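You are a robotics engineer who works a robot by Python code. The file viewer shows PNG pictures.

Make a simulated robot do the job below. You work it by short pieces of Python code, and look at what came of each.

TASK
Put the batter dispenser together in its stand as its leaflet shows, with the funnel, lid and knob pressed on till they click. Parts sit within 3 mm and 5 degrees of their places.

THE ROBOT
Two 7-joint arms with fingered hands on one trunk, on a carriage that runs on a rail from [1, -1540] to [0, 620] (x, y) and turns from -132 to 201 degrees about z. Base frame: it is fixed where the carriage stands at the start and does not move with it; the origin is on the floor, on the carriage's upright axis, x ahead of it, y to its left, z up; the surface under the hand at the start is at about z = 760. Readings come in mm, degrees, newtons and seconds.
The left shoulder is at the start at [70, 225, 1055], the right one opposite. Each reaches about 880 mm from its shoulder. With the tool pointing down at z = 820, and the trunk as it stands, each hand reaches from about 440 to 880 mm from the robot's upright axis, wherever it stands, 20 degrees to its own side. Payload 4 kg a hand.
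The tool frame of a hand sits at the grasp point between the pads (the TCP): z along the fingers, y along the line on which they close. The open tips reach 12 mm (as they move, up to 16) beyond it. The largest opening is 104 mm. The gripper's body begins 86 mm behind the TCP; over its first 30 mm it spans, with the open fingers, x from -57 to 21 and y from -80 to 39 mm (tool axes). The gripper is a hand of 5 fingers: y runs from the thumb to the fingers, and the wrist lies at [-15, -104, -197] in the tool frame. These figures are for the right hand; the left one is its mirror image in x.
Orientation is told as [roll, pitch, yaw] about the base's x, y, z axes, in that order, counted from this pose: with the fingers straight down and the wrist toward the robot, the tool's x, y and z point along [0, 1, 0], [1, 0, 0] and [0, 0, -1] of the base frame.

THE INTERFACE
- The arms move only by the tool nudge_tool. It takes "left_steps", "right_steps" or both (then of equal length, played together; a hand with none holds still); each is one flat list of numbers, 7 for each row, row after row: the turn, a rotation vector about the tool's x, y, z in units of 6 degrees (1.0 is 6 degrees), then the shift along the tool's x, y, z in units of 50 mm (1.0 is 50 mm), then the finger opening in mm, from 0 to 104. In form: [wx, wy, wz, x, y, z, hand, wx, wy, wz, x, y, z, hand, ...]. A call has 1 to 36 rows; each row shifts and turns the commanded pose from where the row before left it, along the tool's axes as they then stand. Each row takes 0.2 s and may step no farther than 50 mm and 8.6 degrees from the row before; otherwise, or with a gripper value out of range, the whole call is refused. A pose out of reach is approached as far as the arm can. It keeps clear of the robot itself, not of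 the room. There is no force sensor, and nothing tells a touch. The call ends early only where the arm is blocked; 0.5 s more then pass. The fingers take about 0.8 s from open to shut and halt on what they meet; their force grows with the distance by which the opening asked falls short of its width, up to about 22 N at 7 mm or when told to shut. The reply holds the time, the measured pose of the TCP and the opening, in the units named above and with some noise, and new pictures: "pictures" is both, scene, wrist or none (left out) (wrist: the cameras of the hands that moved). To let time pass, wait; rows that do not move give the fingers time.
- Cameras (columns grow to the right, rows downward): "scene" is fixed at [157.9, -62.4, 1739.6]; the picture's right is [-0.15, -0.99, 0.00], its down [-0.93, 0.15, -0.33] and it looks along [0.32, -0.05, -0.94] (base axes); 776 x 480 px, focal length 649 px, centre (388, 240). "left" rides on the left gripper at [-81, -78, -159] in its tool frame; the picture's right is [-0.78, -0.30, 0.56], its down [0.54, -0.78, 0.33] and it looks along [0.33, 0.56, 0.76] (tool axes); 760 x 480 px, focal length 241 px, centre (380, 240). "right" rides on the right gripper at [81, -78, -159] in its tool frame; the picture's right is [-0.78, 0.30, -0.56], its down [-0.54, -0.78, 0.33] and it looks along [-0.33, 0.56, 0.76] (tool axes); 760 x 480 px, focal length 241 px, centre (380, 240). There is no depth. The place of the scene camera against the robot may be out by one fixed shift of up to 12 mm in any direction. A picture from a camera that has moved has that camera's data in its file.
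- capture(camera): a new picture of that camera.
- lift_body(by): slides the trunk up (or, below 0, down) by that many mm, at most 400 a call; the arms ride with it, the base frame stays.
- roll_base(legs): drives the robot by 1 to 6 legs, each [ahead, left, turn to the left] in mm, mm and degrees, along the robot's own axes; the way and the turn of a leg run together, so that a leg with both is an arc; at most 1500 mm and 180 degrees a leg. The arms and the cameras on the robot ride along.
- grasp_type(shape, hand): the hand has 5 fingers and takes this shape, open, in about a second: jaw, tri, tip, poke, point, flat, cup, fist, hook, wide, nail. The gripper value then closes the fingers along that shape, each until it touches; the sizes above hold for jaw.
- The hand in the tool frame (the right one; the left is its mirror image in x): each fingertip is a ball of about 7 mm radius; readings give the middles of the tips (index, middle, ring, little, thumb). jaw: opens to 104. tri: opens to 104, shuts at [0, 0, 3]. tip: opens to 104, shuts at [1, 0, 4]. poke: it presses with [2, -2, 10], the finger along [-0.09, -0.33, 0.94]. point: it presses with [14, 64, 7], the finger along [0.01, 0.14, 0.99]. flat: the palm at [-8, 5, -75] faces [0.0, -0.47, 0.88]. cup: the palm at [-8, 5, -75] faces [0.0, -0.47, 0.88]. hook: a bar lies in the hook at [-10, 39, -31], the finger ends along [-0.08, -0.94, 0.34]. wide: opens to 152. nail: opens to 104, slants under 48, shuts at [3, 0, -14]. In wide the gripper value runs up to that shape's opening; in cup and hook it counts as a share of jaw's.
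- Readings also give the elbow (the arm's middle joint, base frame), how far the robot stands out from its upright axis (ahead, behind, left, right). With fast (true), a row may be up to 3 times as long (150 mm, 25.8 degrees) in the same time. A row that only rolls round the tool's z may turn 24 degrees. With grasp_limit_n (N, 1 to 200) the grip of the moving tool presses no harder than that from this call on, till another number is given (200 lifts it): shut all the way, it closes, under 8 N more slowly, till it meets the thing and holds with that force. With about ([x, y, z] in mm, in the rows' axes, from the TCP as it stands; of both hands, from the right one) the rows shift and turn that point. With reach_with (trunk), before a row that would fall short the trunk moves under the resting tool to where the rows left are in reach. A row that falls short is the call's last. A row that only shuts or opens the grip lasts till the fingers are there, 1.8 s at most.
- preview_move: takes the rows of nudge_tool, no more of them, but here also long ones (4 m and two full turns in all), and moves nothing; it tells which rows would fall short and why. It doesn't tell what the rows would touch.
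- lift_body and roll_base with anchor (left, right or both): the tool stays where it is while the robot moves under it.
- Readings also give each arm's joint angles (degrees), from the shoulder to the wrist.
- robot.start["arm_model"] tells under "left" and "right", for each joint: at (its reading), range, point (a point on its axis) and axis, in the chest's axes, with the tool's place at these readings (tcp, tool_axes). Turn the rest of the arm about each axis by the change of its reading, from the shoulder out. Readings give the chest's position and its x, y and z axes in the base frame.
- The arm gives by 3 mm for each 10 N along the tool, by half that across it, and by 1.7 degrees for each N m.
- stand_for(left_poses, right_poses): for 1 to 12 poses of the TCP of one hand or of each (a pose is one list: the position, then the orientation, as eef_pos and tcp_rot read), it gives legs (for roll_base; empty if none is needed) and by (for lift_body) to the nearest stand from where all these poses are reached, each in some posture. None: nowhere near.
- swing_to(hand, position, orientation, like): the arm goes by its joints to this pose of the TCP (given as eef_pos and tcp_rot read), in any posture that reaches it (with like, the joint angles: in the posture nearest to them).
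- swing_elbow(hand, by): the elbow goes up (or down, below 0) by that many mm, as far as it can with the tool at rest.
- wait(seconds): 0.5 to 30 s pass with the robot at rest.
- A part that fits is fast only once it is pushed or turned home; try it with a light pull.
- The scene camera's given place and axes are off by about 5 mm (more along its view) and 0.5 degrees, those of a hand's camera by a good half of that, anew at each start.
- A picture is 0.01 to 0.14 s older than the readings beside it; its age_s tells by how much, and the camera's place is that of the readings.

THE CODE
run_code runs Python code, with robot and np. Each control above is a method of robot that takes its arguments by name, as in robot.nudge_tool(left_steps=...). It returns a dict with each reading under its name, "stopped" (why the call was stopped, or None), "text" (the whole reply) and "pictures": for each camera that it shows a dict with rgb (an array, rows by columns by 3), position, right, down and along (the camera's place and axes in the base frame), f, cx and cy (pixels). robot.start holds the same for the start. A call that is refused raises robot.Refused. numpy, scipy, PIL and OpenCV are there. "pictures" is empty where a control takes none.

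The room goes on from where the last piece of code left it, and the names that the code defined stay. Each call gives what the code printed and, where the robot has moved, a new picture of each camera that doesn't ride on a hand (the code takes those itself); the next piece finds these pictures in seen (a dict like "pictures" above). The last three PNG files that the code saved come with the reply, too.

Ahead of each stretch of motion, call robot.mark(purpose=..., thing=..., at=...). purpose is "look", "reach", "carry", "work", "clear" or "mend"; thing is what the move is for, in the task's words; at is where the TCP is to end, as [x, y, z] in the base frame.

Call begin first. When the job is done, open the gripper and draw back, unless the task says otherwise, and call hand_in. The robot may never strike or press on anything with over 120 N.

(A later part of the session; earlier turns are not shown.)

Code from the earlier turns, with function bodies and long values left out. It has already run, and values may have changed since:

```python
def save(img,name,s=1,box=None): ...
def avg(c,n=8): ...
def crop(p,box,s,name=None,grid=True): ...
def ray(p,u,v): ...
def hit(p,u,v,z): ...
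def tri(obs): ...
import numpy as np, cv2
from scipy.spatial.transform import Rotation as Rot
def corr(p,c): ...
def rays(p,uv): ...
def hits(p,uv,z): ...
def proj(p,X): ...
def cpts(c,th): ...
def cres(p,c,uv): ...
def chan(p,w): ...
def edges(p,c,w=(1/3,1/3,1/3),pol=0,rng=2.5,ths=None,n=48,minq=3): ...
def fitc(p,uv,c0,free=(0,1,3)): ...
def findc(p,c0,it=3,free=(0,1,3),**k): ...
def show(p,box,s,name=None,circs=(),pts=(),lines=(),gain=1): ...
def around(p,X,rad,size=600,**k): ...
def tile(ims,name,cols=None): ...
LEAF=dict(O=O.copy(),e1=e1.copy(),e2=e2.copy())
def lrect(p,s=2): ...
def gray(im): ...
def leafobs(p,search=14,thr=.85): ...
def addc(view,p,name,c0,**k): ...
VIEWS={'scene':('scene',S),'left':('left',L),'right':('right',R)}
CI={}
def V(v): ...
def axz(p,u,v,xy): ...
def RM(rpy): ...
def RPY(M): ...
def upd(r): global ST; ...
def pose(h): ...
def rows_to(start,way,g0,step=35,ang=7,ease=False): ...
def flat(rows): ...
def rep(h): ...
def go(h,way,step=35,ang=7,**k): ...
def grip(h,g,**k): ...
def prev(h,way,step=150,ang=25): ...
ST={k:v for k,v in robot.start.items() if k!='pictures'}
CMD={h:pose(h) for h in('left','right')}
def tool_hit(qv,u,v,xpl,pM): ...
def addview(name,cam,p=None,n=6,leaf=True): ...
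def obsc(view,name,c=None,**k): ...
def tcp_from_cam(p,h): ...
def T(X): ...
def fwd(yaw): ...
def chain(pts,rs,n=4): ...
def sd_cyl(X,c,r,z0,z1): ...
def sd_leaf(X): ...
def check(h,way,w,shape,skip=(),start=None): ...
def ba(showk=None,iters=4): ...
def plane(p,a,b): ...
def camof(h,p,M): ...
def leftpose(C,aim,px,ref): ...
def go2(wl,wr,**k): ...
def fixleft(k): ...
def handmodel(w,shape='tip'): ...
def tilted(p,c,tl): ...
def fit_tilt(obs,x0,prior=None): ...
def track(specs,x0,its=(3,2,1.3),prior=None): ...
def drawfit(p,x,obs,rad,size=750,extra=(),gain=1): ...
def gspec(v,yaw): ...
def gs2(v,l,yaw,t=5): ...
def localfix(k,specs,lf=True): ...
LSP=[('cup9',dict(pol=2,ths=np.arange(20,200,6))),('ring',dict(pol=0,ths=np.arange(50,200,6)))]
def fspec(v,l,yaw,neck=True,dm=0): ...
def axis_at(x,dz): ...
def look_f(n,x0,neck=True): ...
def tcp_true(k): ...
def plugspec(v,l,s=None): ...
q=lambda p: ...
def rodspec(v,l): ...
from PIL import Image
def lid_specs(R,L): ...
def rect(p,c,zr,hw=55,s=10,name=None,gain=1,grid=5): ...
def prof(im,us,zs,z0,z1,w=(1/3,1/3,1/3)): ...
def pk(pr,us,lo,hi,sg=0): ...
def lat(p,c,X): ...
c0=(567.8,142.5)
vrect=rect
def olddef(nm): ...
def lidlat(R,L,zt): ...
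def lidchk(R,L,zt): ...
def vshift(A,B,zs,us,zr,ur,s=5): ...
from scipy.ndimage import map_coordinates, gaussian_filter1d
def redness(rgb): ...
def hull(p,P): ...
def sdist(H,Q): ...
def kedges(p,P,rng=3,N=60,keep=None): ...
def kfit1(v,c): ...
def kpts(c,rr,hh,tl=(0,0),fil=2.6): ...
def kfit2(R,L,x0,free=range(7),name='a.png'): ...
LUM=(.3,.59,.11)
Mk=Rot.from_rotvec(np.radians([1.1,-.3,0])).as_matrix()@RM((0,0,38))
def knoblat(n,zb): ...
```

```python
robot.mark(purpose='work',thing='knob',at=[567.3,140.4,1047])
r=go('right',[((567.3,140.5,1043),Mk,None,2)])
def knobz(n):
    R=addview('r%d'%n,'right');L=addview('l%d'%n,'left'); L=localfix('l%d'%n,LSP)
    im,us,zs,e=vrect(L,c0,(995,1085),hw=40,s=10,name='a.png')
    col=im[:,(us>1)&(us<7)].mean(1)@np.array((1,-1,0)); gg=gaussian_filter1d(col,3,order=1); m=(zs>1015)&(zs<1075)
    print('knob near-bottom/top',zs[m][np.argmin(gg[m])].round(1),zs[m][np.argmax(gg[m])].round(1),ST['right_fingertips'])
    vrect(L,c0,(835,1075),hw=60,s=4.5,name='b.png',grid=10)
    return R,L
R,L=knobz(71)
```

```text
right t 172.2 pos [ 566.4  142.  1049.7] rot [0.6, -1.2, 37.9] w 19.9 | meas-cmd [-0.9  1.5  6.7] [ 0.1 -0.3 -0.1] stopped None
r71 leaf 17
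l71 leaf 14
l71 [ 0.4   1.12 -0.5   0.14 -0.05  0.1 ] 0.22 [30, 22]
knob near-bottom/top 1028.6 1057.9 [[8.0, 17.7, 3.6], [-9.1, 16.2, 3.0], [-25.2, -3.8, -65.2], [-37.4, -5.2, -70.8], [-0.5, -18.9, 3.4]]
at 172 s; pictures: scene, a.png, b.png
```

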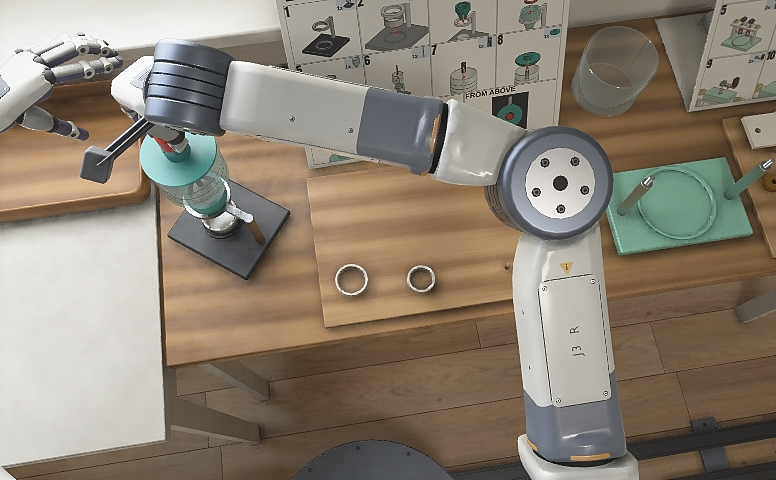

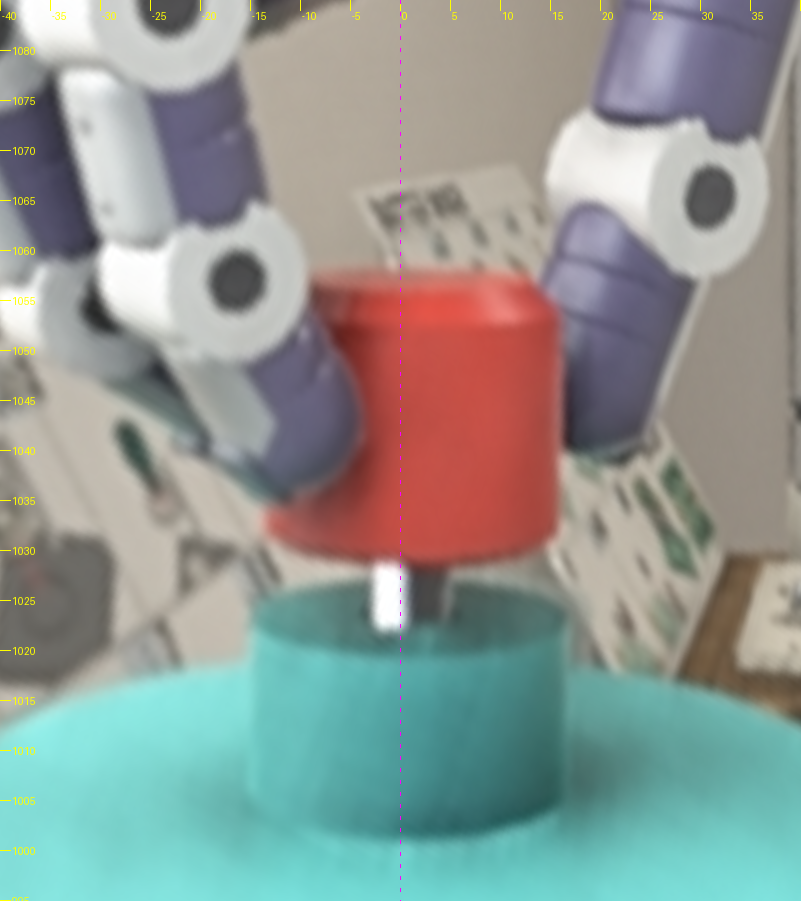

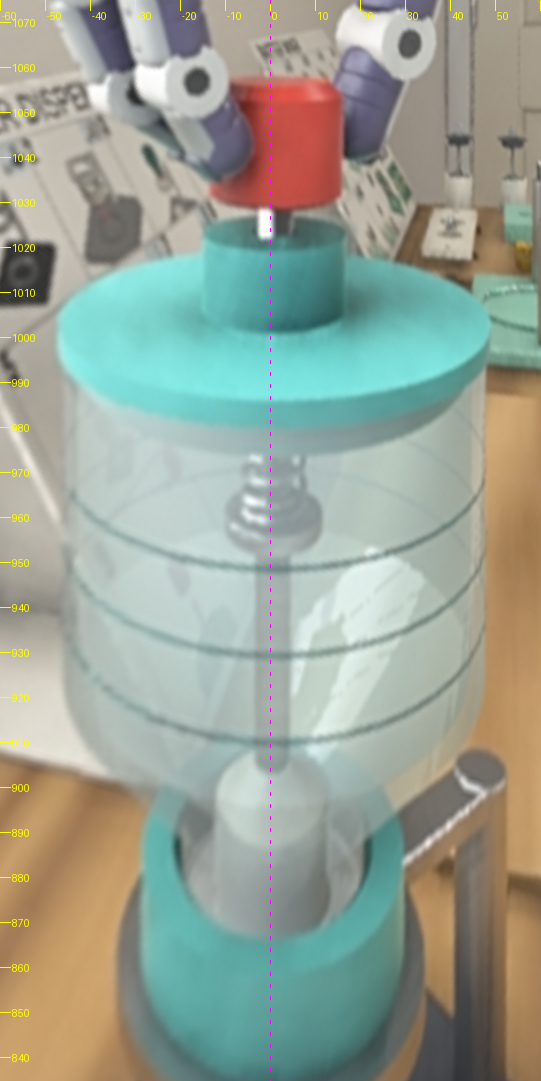

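```python
r=go('right',[((567.3,140.5,1039),Mk,None,2)])
R,L=knobz(72)
```

```text
right t 172.8 pos [ 565.8  141.8 1048.8] rot [0.6, -1.5, 37.9] w 20.0 | meas-cmd [-1.5  1.3  9.8] [ 0.3 -0.5 -0.1] stopped None
r72 leaf 17
l72 leaf 14
l72 [ 0.36  1.33 -0.41  0.14 -0.04  0.06] 0.22 [30, 22]
knob near-bottom/top 1028.7 1057.8 [[8.0, 17.7, 3.6], [-9.1, 16.2, 3.0], [-25.2, -3.8, -65.2], [-37.4, -5.2, -70.8], [-0.5, -18.9, 3.4]]
at 173 s; pictures: scene, a.png, b.png
```

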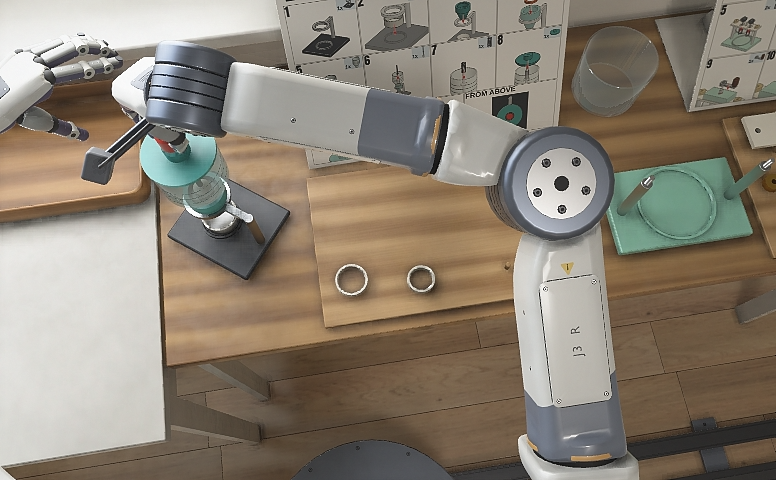

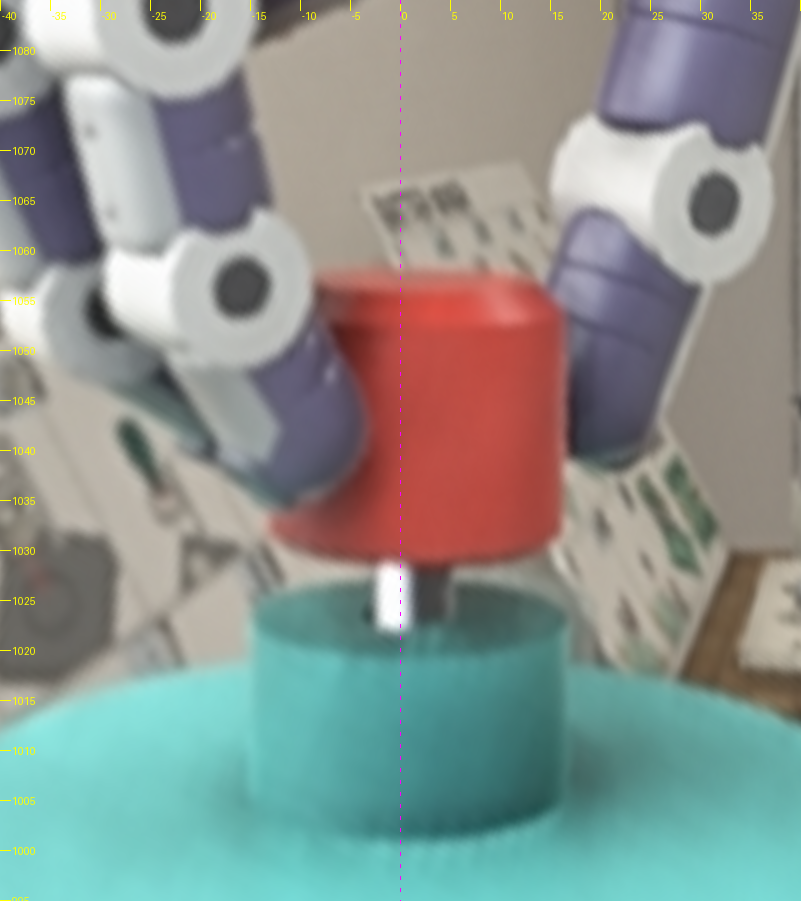

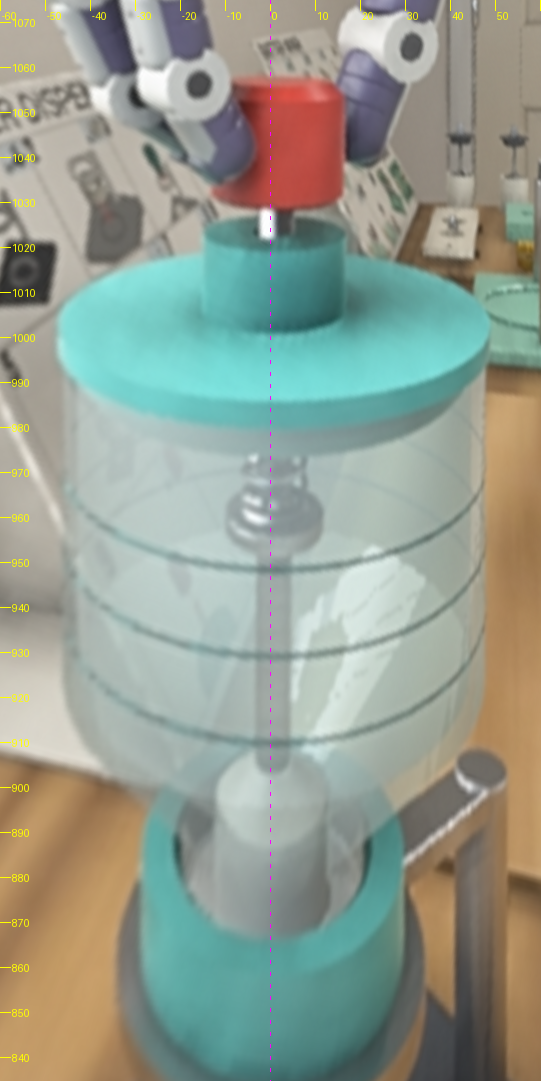

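```python
r=go('right',[((567.3,140.5,1053),Mk,None,3)])
R=addview('r73','right');L=addview('l73','left'); L=localfix('l73',LSP)
A,us,zs,e=vrect(V('l72'),c0,(830,1075),hw=55,s=5); B,_,_,_=vrect(L,c0,(830,1075),hw=55,s=5)
Image.fromarray(np.clip(np.hstack([A,B]),0,255).astype(np.uint8)).save('a.png')
print('knob',vshift(A,B,zs,us,(1048,1062),(-3,14)))
print('lid',vshift(A,B,zs,us,(975,992),(-30,30)))
print('marks',vshift(A,B,zs,us,(905,950),(-40,-15)))
print('nozzle',vshift(A,B,zs,us,(858,885),(-30,-12)))
print('collar',vshift(A,B,zs,us,(952,968),(-12,13)))
print('plug',vshift(A,B,zs,us,(885,906),(-13,14)))
```

```text
right t 174.2 pos [ 566.7  142.7 1053.9] rot [0.6, -0.8, 38.0] w 19.8 | meas-cmd [-0.6  2.2  0.9] [-0.1  0.   0. ] stopped None
r73 leaf 18
l73 leaf 13
l73 [ 0.31  0.1  -0.32  0.09 -0.19  0.05] 0.22 [30, 21]
knob {'dz': np.float64(2.8), 'du': np.float64(-1.0), 'q': 0.9}
lid {'dz': np.float64(0.4), 'du': np.float64(0.2), 'q': 1.0}
marks {'dz': np.float64(0.4), 'du': np.float64(-0.6), 'q': 0.96}
nozzle {'dz': np.float64(-0.2), 'du': np.float64(0.0), 'q': 0.98}
collar {'dz': np.float64(2.8), 'du': np.float64(0.0), 'q': 0.92}
plug {'dz': np.float64(2.2), 'du': np.float64(0.6), 'q': 0.94}
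at 174 s; pictures: scene, a.png
```

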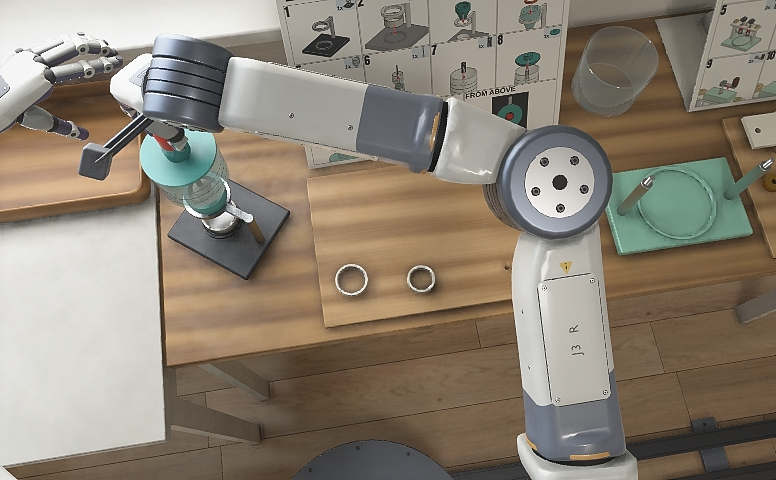

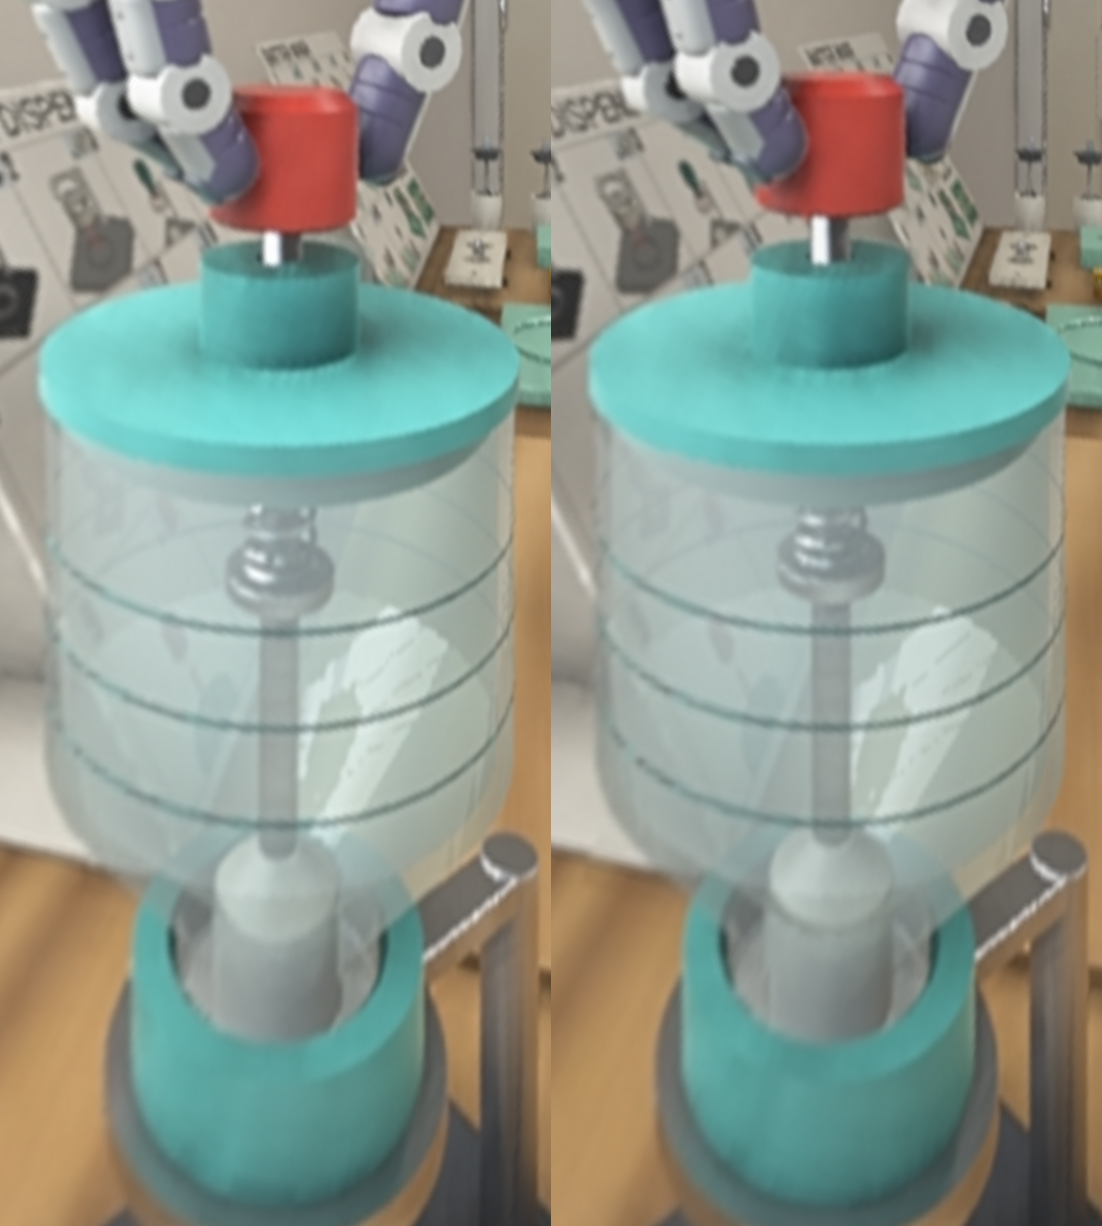

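```python
r=go('right',[((567.3,140.5,1048.3),Mk,None,2.5)])
robot.mark(purpose='clear',thing='knob',at=[560,130,1100])
r=go('right',[((567.3,140.5,1049),Mk,26),((567.3,140.5,1050.5),Mk,38),((567.3,140.5,1060),Mk,48),((567,139,1100),(0,0,37),60,20)])
avg('right',3)
R=addview('r74','right');L=addview('l74','left'); S=addview('s74','scene',leaf=False)
R=localfix('r74',[('cup9',dict(pol=2,ths=np.arange(130,215,6)))]); L=localfix('l74',LSP)
vrect(L,c0,(730,1075),hw=70,s=3.5,name='a.png',grid=10)
A,us,zs,e=vrect(V('l72'),c0,(830,1075),hw=55,s=5); B,_,_,_=vrect(L,c0,(830,1075),hw=55,s=5)
for nm,zr,ur in [('knob',(1024,1040),(-3,14)),('lid',(975,992),(-30,30)),('marks',(905,950),(-40,-15)),('nozzle',(858,885),(-30,-12)),('collar',(952,968),(-12,13)),('plug',(885,906),(-13,14))]: print(nm,vshift(A,B,zs,us,zr,ur))
for nm,z,rr,ths in [('knob top',1057,12.3,np.arange(0,360,10)),('lid',1006.5,47.5,np.r_[np.arange(0,130,5),np.arange(230,360,5)])]:
    c,uv,e=findc(R,[568,142,z,rr],pol=0,ths=ths,free=(0,1),w=LUM); print(nm,c.round(1),round(e,2))
c,uv,e=findc(L,CI['cup9'],pol=2,ths=np.arange(20,200,6),free=(0,1)); print('cup',c.round(1),CI['cup9'].round(1),CI['ring'].round(1))
tile([show(R,(230,220,410,400),4),show(L,(430,60,740,440),2)],'b.png',2)
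```

```text
right t 174.8 pos [ 567.1  142.8 1050.7] rot [0.6, -0.9, 38.0] w 19.8 | meas-cmd [-0.2  2.3  2.4] [-0.1 -0.   0. ] stopped None
right t 176.9 pos [ 566.7  139.9 1101.3] rot [-0.1, -0.1, 37.0] w 59.6 | meas-cmd [-0.3  0.9  1.3] [-0.  -0.1 -0. ] stopped None
r74 leaf 21
l74 leaf 16
r74 [-0.57  0.2  -0.9   0.03 -0.15 -0.05] 0.14 [15]
l74 [ 0.41  0.24 -0.31  0.11 -0.19  0.04] 0.21 [30, 23]
knob {'dz': np.float64(-0.2), 'du': np.float64(-0.2), 'q': 0.94}
lid {'dz': np.float64(0.2), 'du': np.float64(-0.2), 'q': 1.0}
marks {'dz': np.float64(0.4), 'du': np.float64(-0.6), 'q': 0.96}
nozzle {'dz': np.float64(-0.2), 'du': np.float64(0.0), 'q': 0.97}
collar {'dz': np.float64(-0.4), 'du': np.float64(0.4), 'q': 0.95}
plug {'dz': np.float64(-0.4), 'du': np.float64(0.6), 'q': 0.98}
knob top [ 568.   142.  1057.    12.3] 0.4
lid [ 568.3  142.3 1006.5   47.5] 0.25
cup [567.9 143.1 796.6  26.7] [568.1 143.2 796.6  26.7] [567.9 143.1 868.2  34.2]
at 177 s; pictures: scene, a.png, b.png
```

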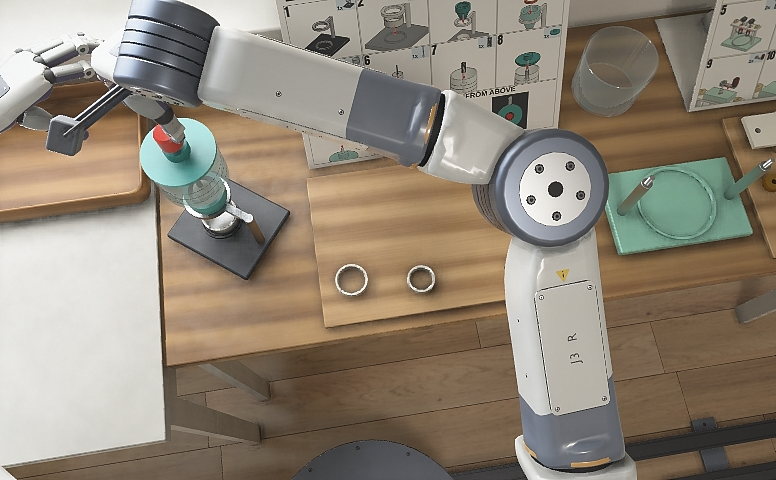

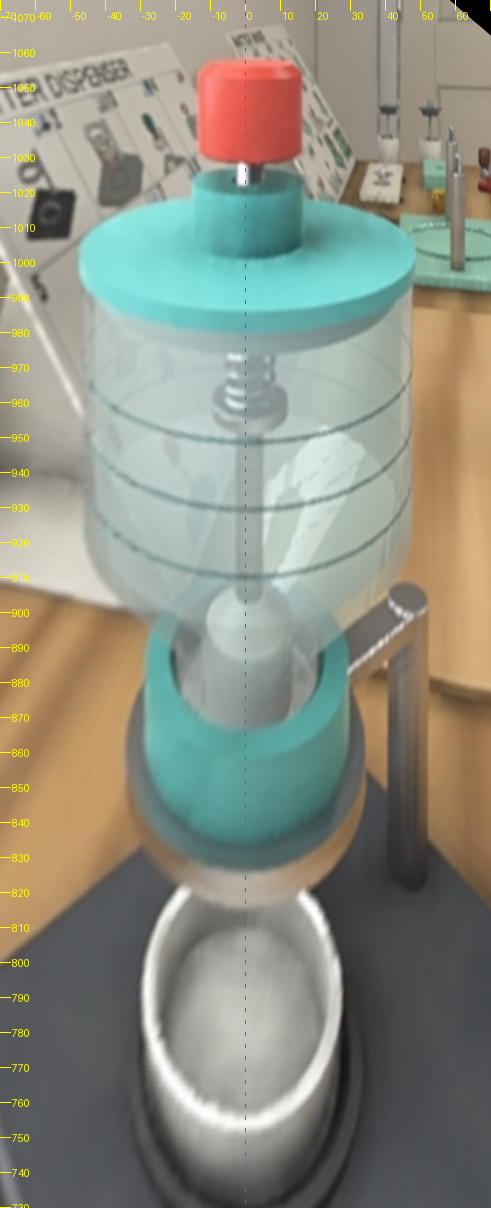

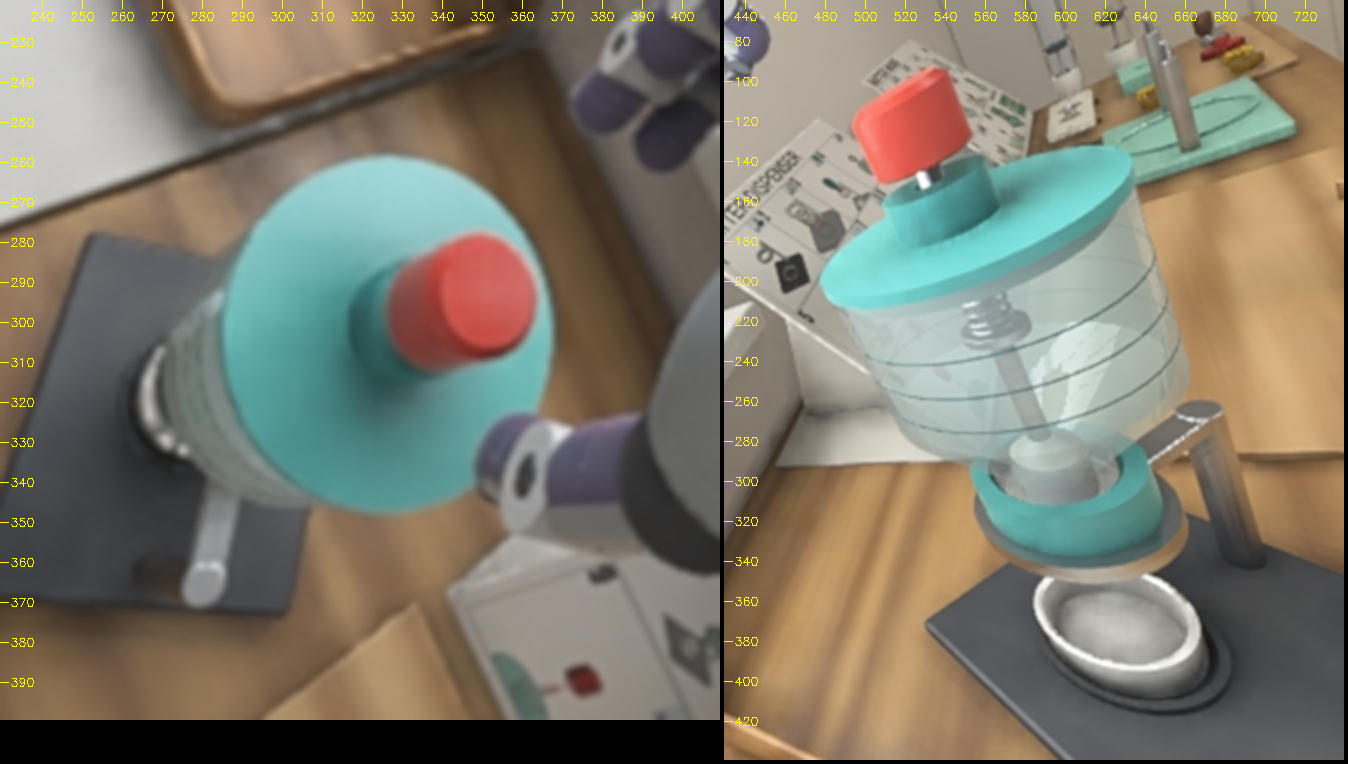

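```python
O2=LEAF['O']+LEAF['e1']*165+LEAF['e2']*212
cen=O2+LEAF['e1']*25+LEAF['e2']*20
sc=[]
for k,(cam,p) in VIEWS.items():
    if cam=='scene': continue
    q=V(k); uv=proj(q,np.array([cen,cen+LEAF['e1'],cen+LEAF['e2']]))
    if (cen-q['position'])@q['along']>0 and 20<uv[0,0]<740 and 20<uv[0,1]<460:
        sc.append((min(np.linalg.norm(uv[1]-uv[0]),np.linalg.norm(uv[2]-uv[0])),k))
sc.sort(reverse=True); print([(round(a,2),k) for a,k in sc[:10]])
ims=[rect(V(k),O2,LEAF['e1'],LEAF['e2'],50,45,10) for a,k in sc[:6]]
Image.fromarray(np.vstack([np.hstack(ims[:3]),np.hstack(ims[3:6])]).astype(np.uint8)).save('a.png')
```

```text
[(np.float64(2.29), 'r20'), (np.float64(2.11), 'r17'), (np.float64(1.58), 'r2'), (np.float64(1.48), 'r4'), (np.float64(1.46), 'r5'), (np.float64(1.38), 'r49'), (np.float64(1.38), 'r50'), (np.float64(1.3), 'r6'), (np.float64(1.29), 'r3'), (np.float64(1.19), 'r48')]
at 177 s; pictures: a.png
```

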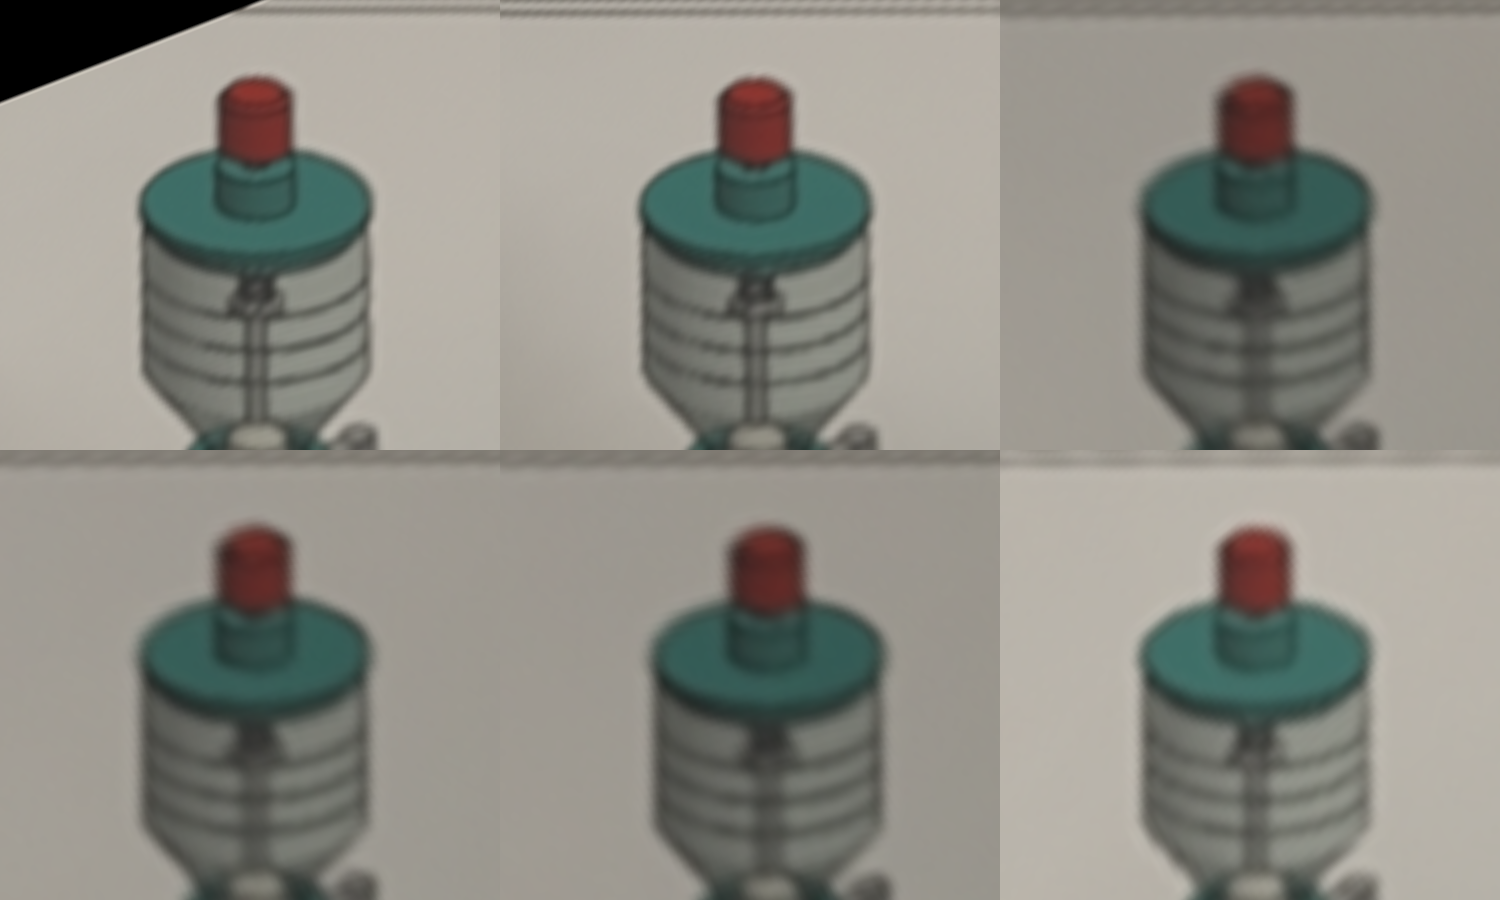

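```python
print(olddef('go2')[-1][1])
ML=CMD['left'][1]; pl=CMD['left'][0]-ML[:,2]*85+np.array([-15,15,0])
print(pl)
prev('left',[(pl,ML,104)]); prev('right',[((540,-30,1115),(0,0,20),104)])
check('right',[((540,-30,1115),(0,0,20),104)],80,'tri')
```

```text
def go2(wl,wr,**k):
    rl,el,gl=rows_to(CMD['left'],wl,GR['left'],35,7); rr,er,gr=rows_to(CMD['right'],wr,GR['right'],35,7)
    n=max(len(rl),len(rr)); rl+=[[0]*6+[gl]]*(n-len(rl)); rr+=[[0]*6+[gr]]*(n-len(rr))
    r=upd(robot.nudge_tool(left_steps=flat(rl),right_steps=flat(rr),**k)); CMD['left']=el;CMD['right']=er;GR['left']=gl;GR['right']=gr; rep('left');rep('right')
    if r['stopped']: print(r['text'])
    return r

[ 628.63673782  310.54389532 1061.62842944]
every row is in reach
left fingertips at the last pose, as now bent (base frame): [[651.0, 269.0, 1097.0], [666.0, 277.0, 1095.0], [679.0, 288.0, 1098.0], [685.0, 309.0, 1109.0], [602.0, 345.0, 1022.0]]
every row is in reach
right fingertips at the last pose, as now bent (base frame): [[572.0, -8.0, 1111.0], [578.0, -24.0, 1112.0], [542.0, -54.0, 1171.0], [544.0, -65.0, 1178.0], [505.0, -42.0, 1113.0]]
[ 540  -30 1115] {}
at 177 s; pictures: scene
```

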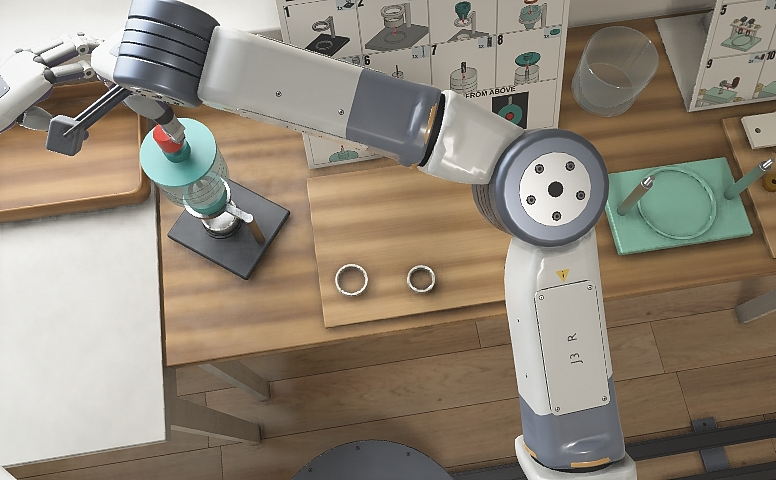

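```python
robot.mark(purpose='clear',thing='batter dispenser',at=[540,-30,1115])
r=go2([(pl,ML,104,20)],[((540,-30,1115),(0,0,20),104,34)])
avg('scene',3)
S=addview('s75','scene',leaf=False); L=addview('l75','left'); R=addview('r75','right')
Image.fromarray(np.vstack([robot.start['pictures']['scene']['rgb'],S['rgb'].astype(np.uint8)])).resize((1164,1440),Image.BICUBIC).save('a.png')
Image.fromarray(np.vstack([L['rgb'],R['rgb']]).astype(np.uint8)).resize((1140,1440),Image.BICUBIC).save('b.png')
```

```text
left t 178.5 pos [ 628.4  310.5 1061.3] rot [-7.0, -40.0, -53.2] w 103.9 | meas-cmd [-0.2 -0.  -0.3] [-0.  -0.  -0.2] stopped None
right t 178.5 pos [ 541.1  -28.4 1115.3] rot [0.3, 0.0, 20.1] w 97.6 | meas-cmd [1.1 1.6 0.3] [0.3 0.1 0.1] stopped None
l75 leaf 13
r75 leaf 15
at 180 s; pictures: scene, a.png, b.png
```

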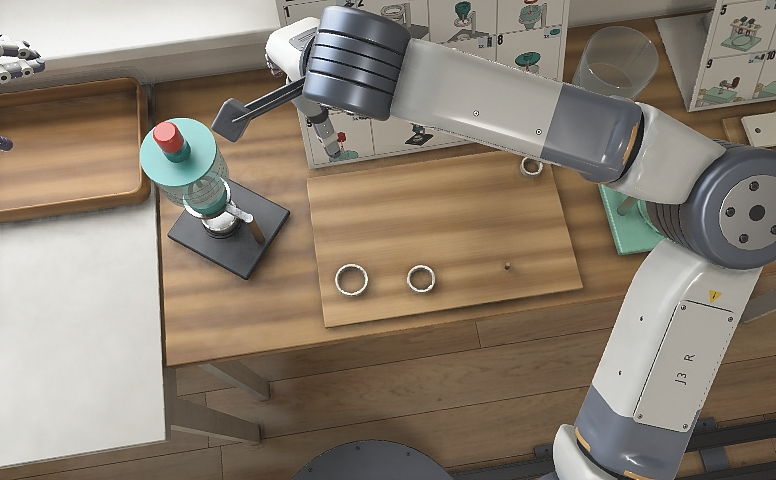

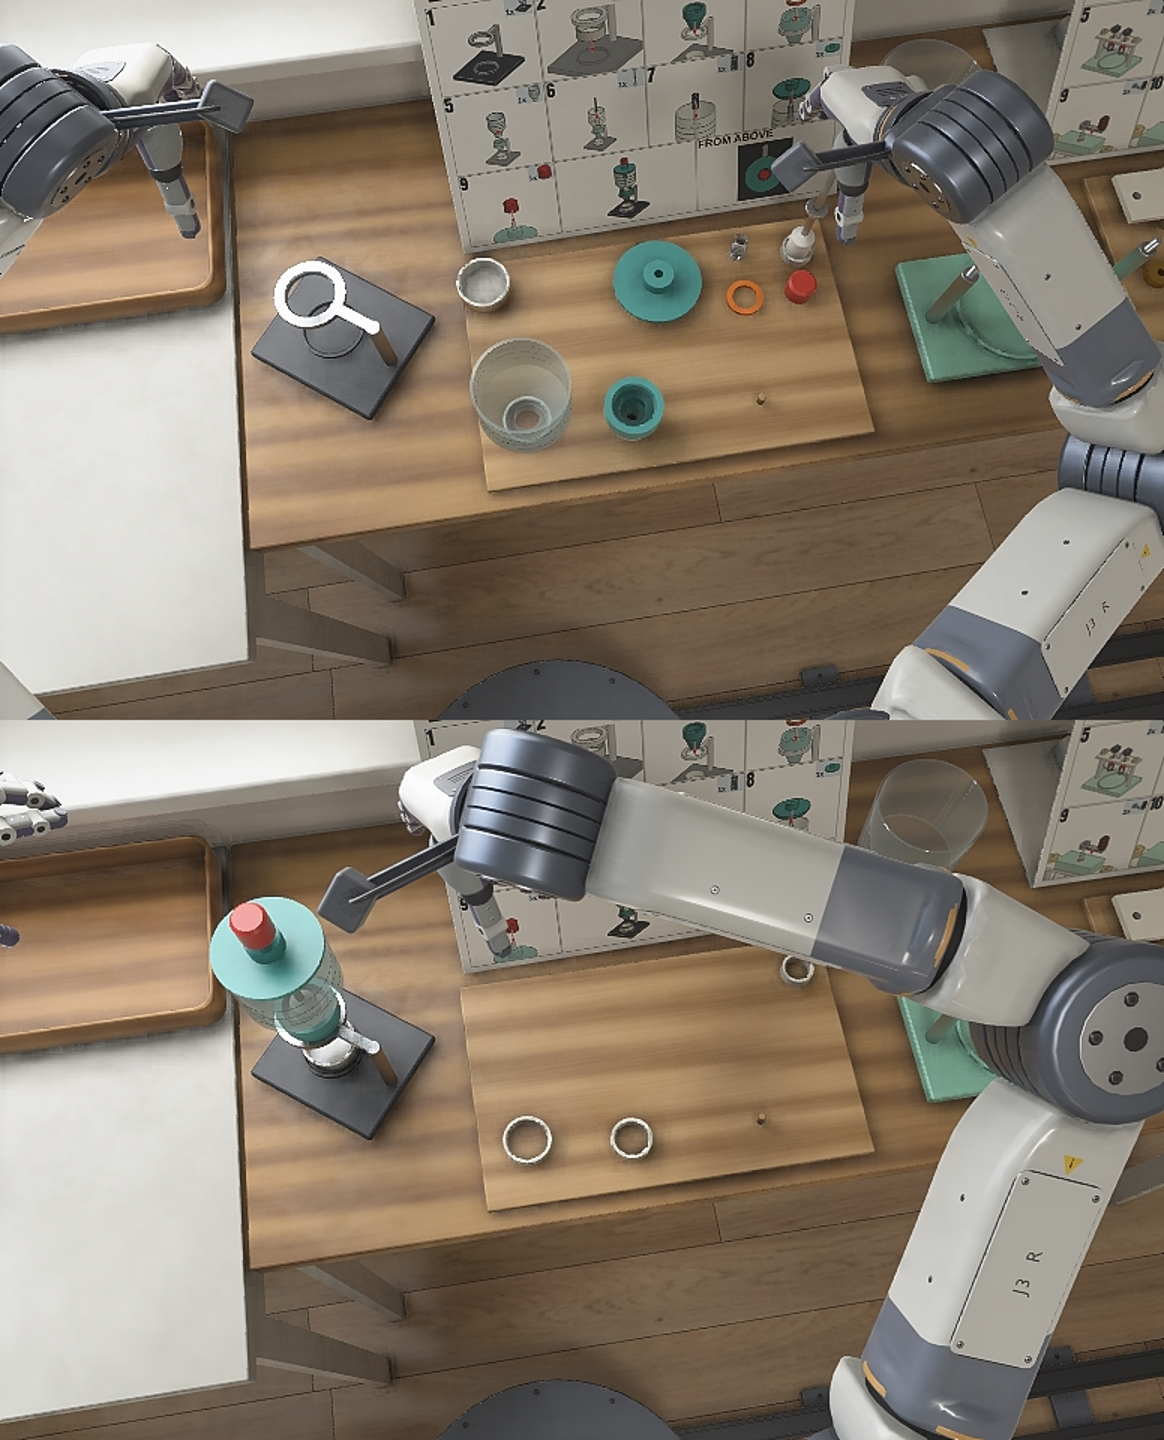

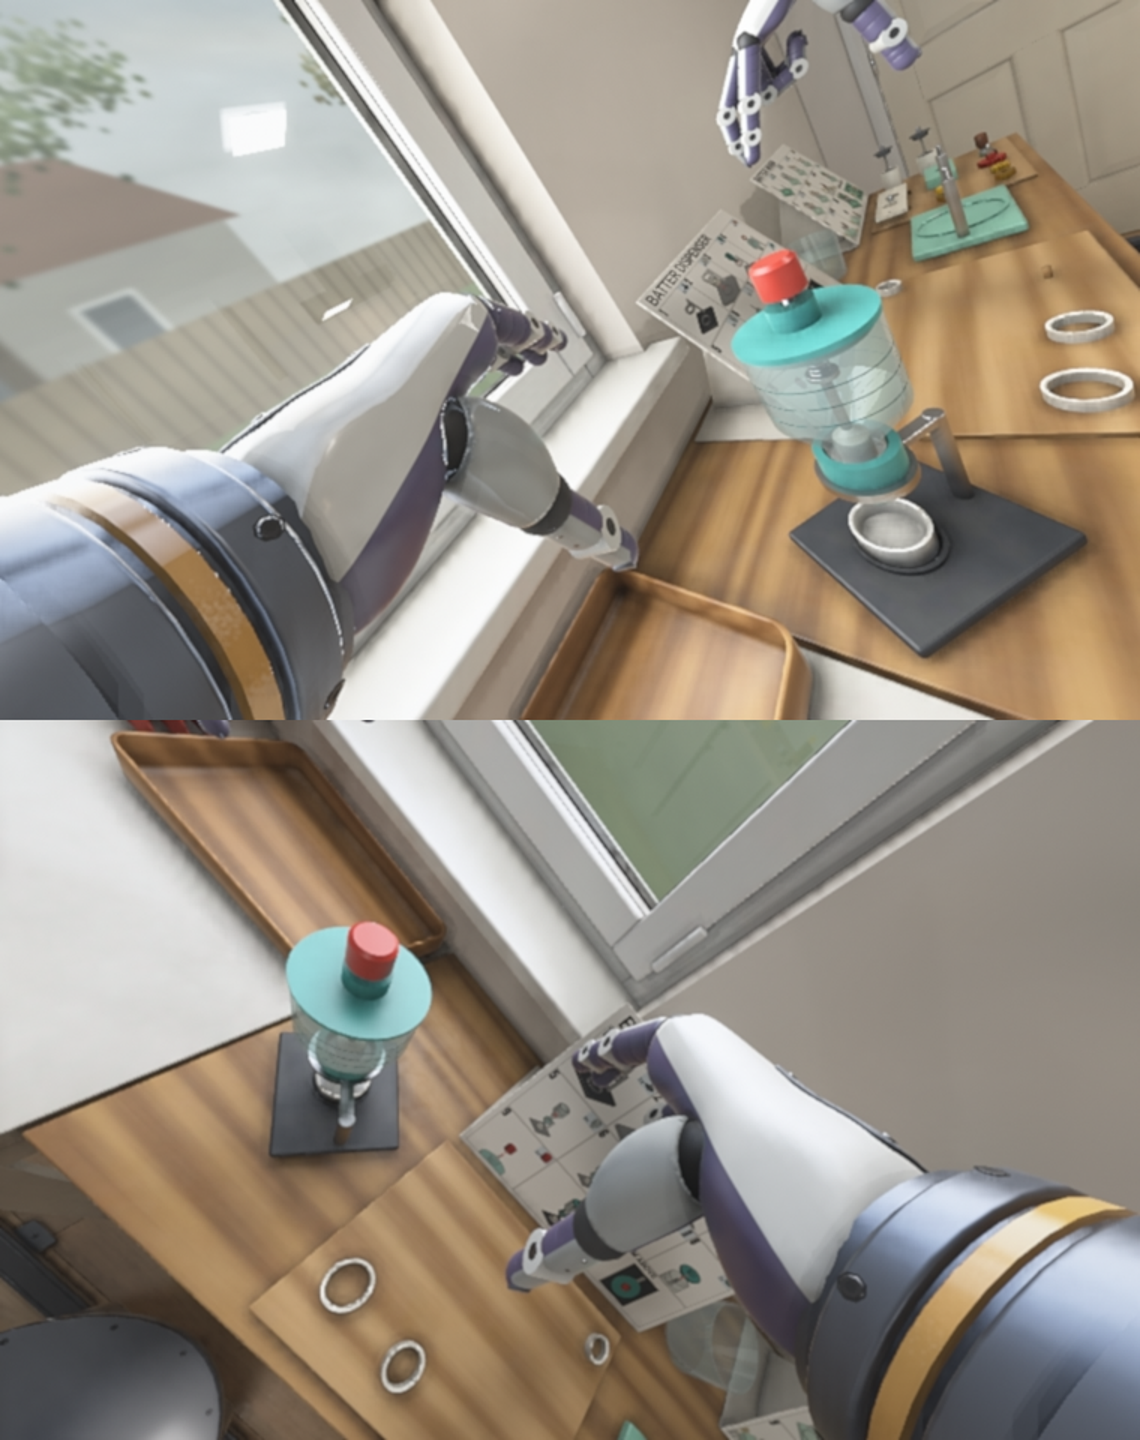

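Request:
hand_in()

```text
Handed in.
```

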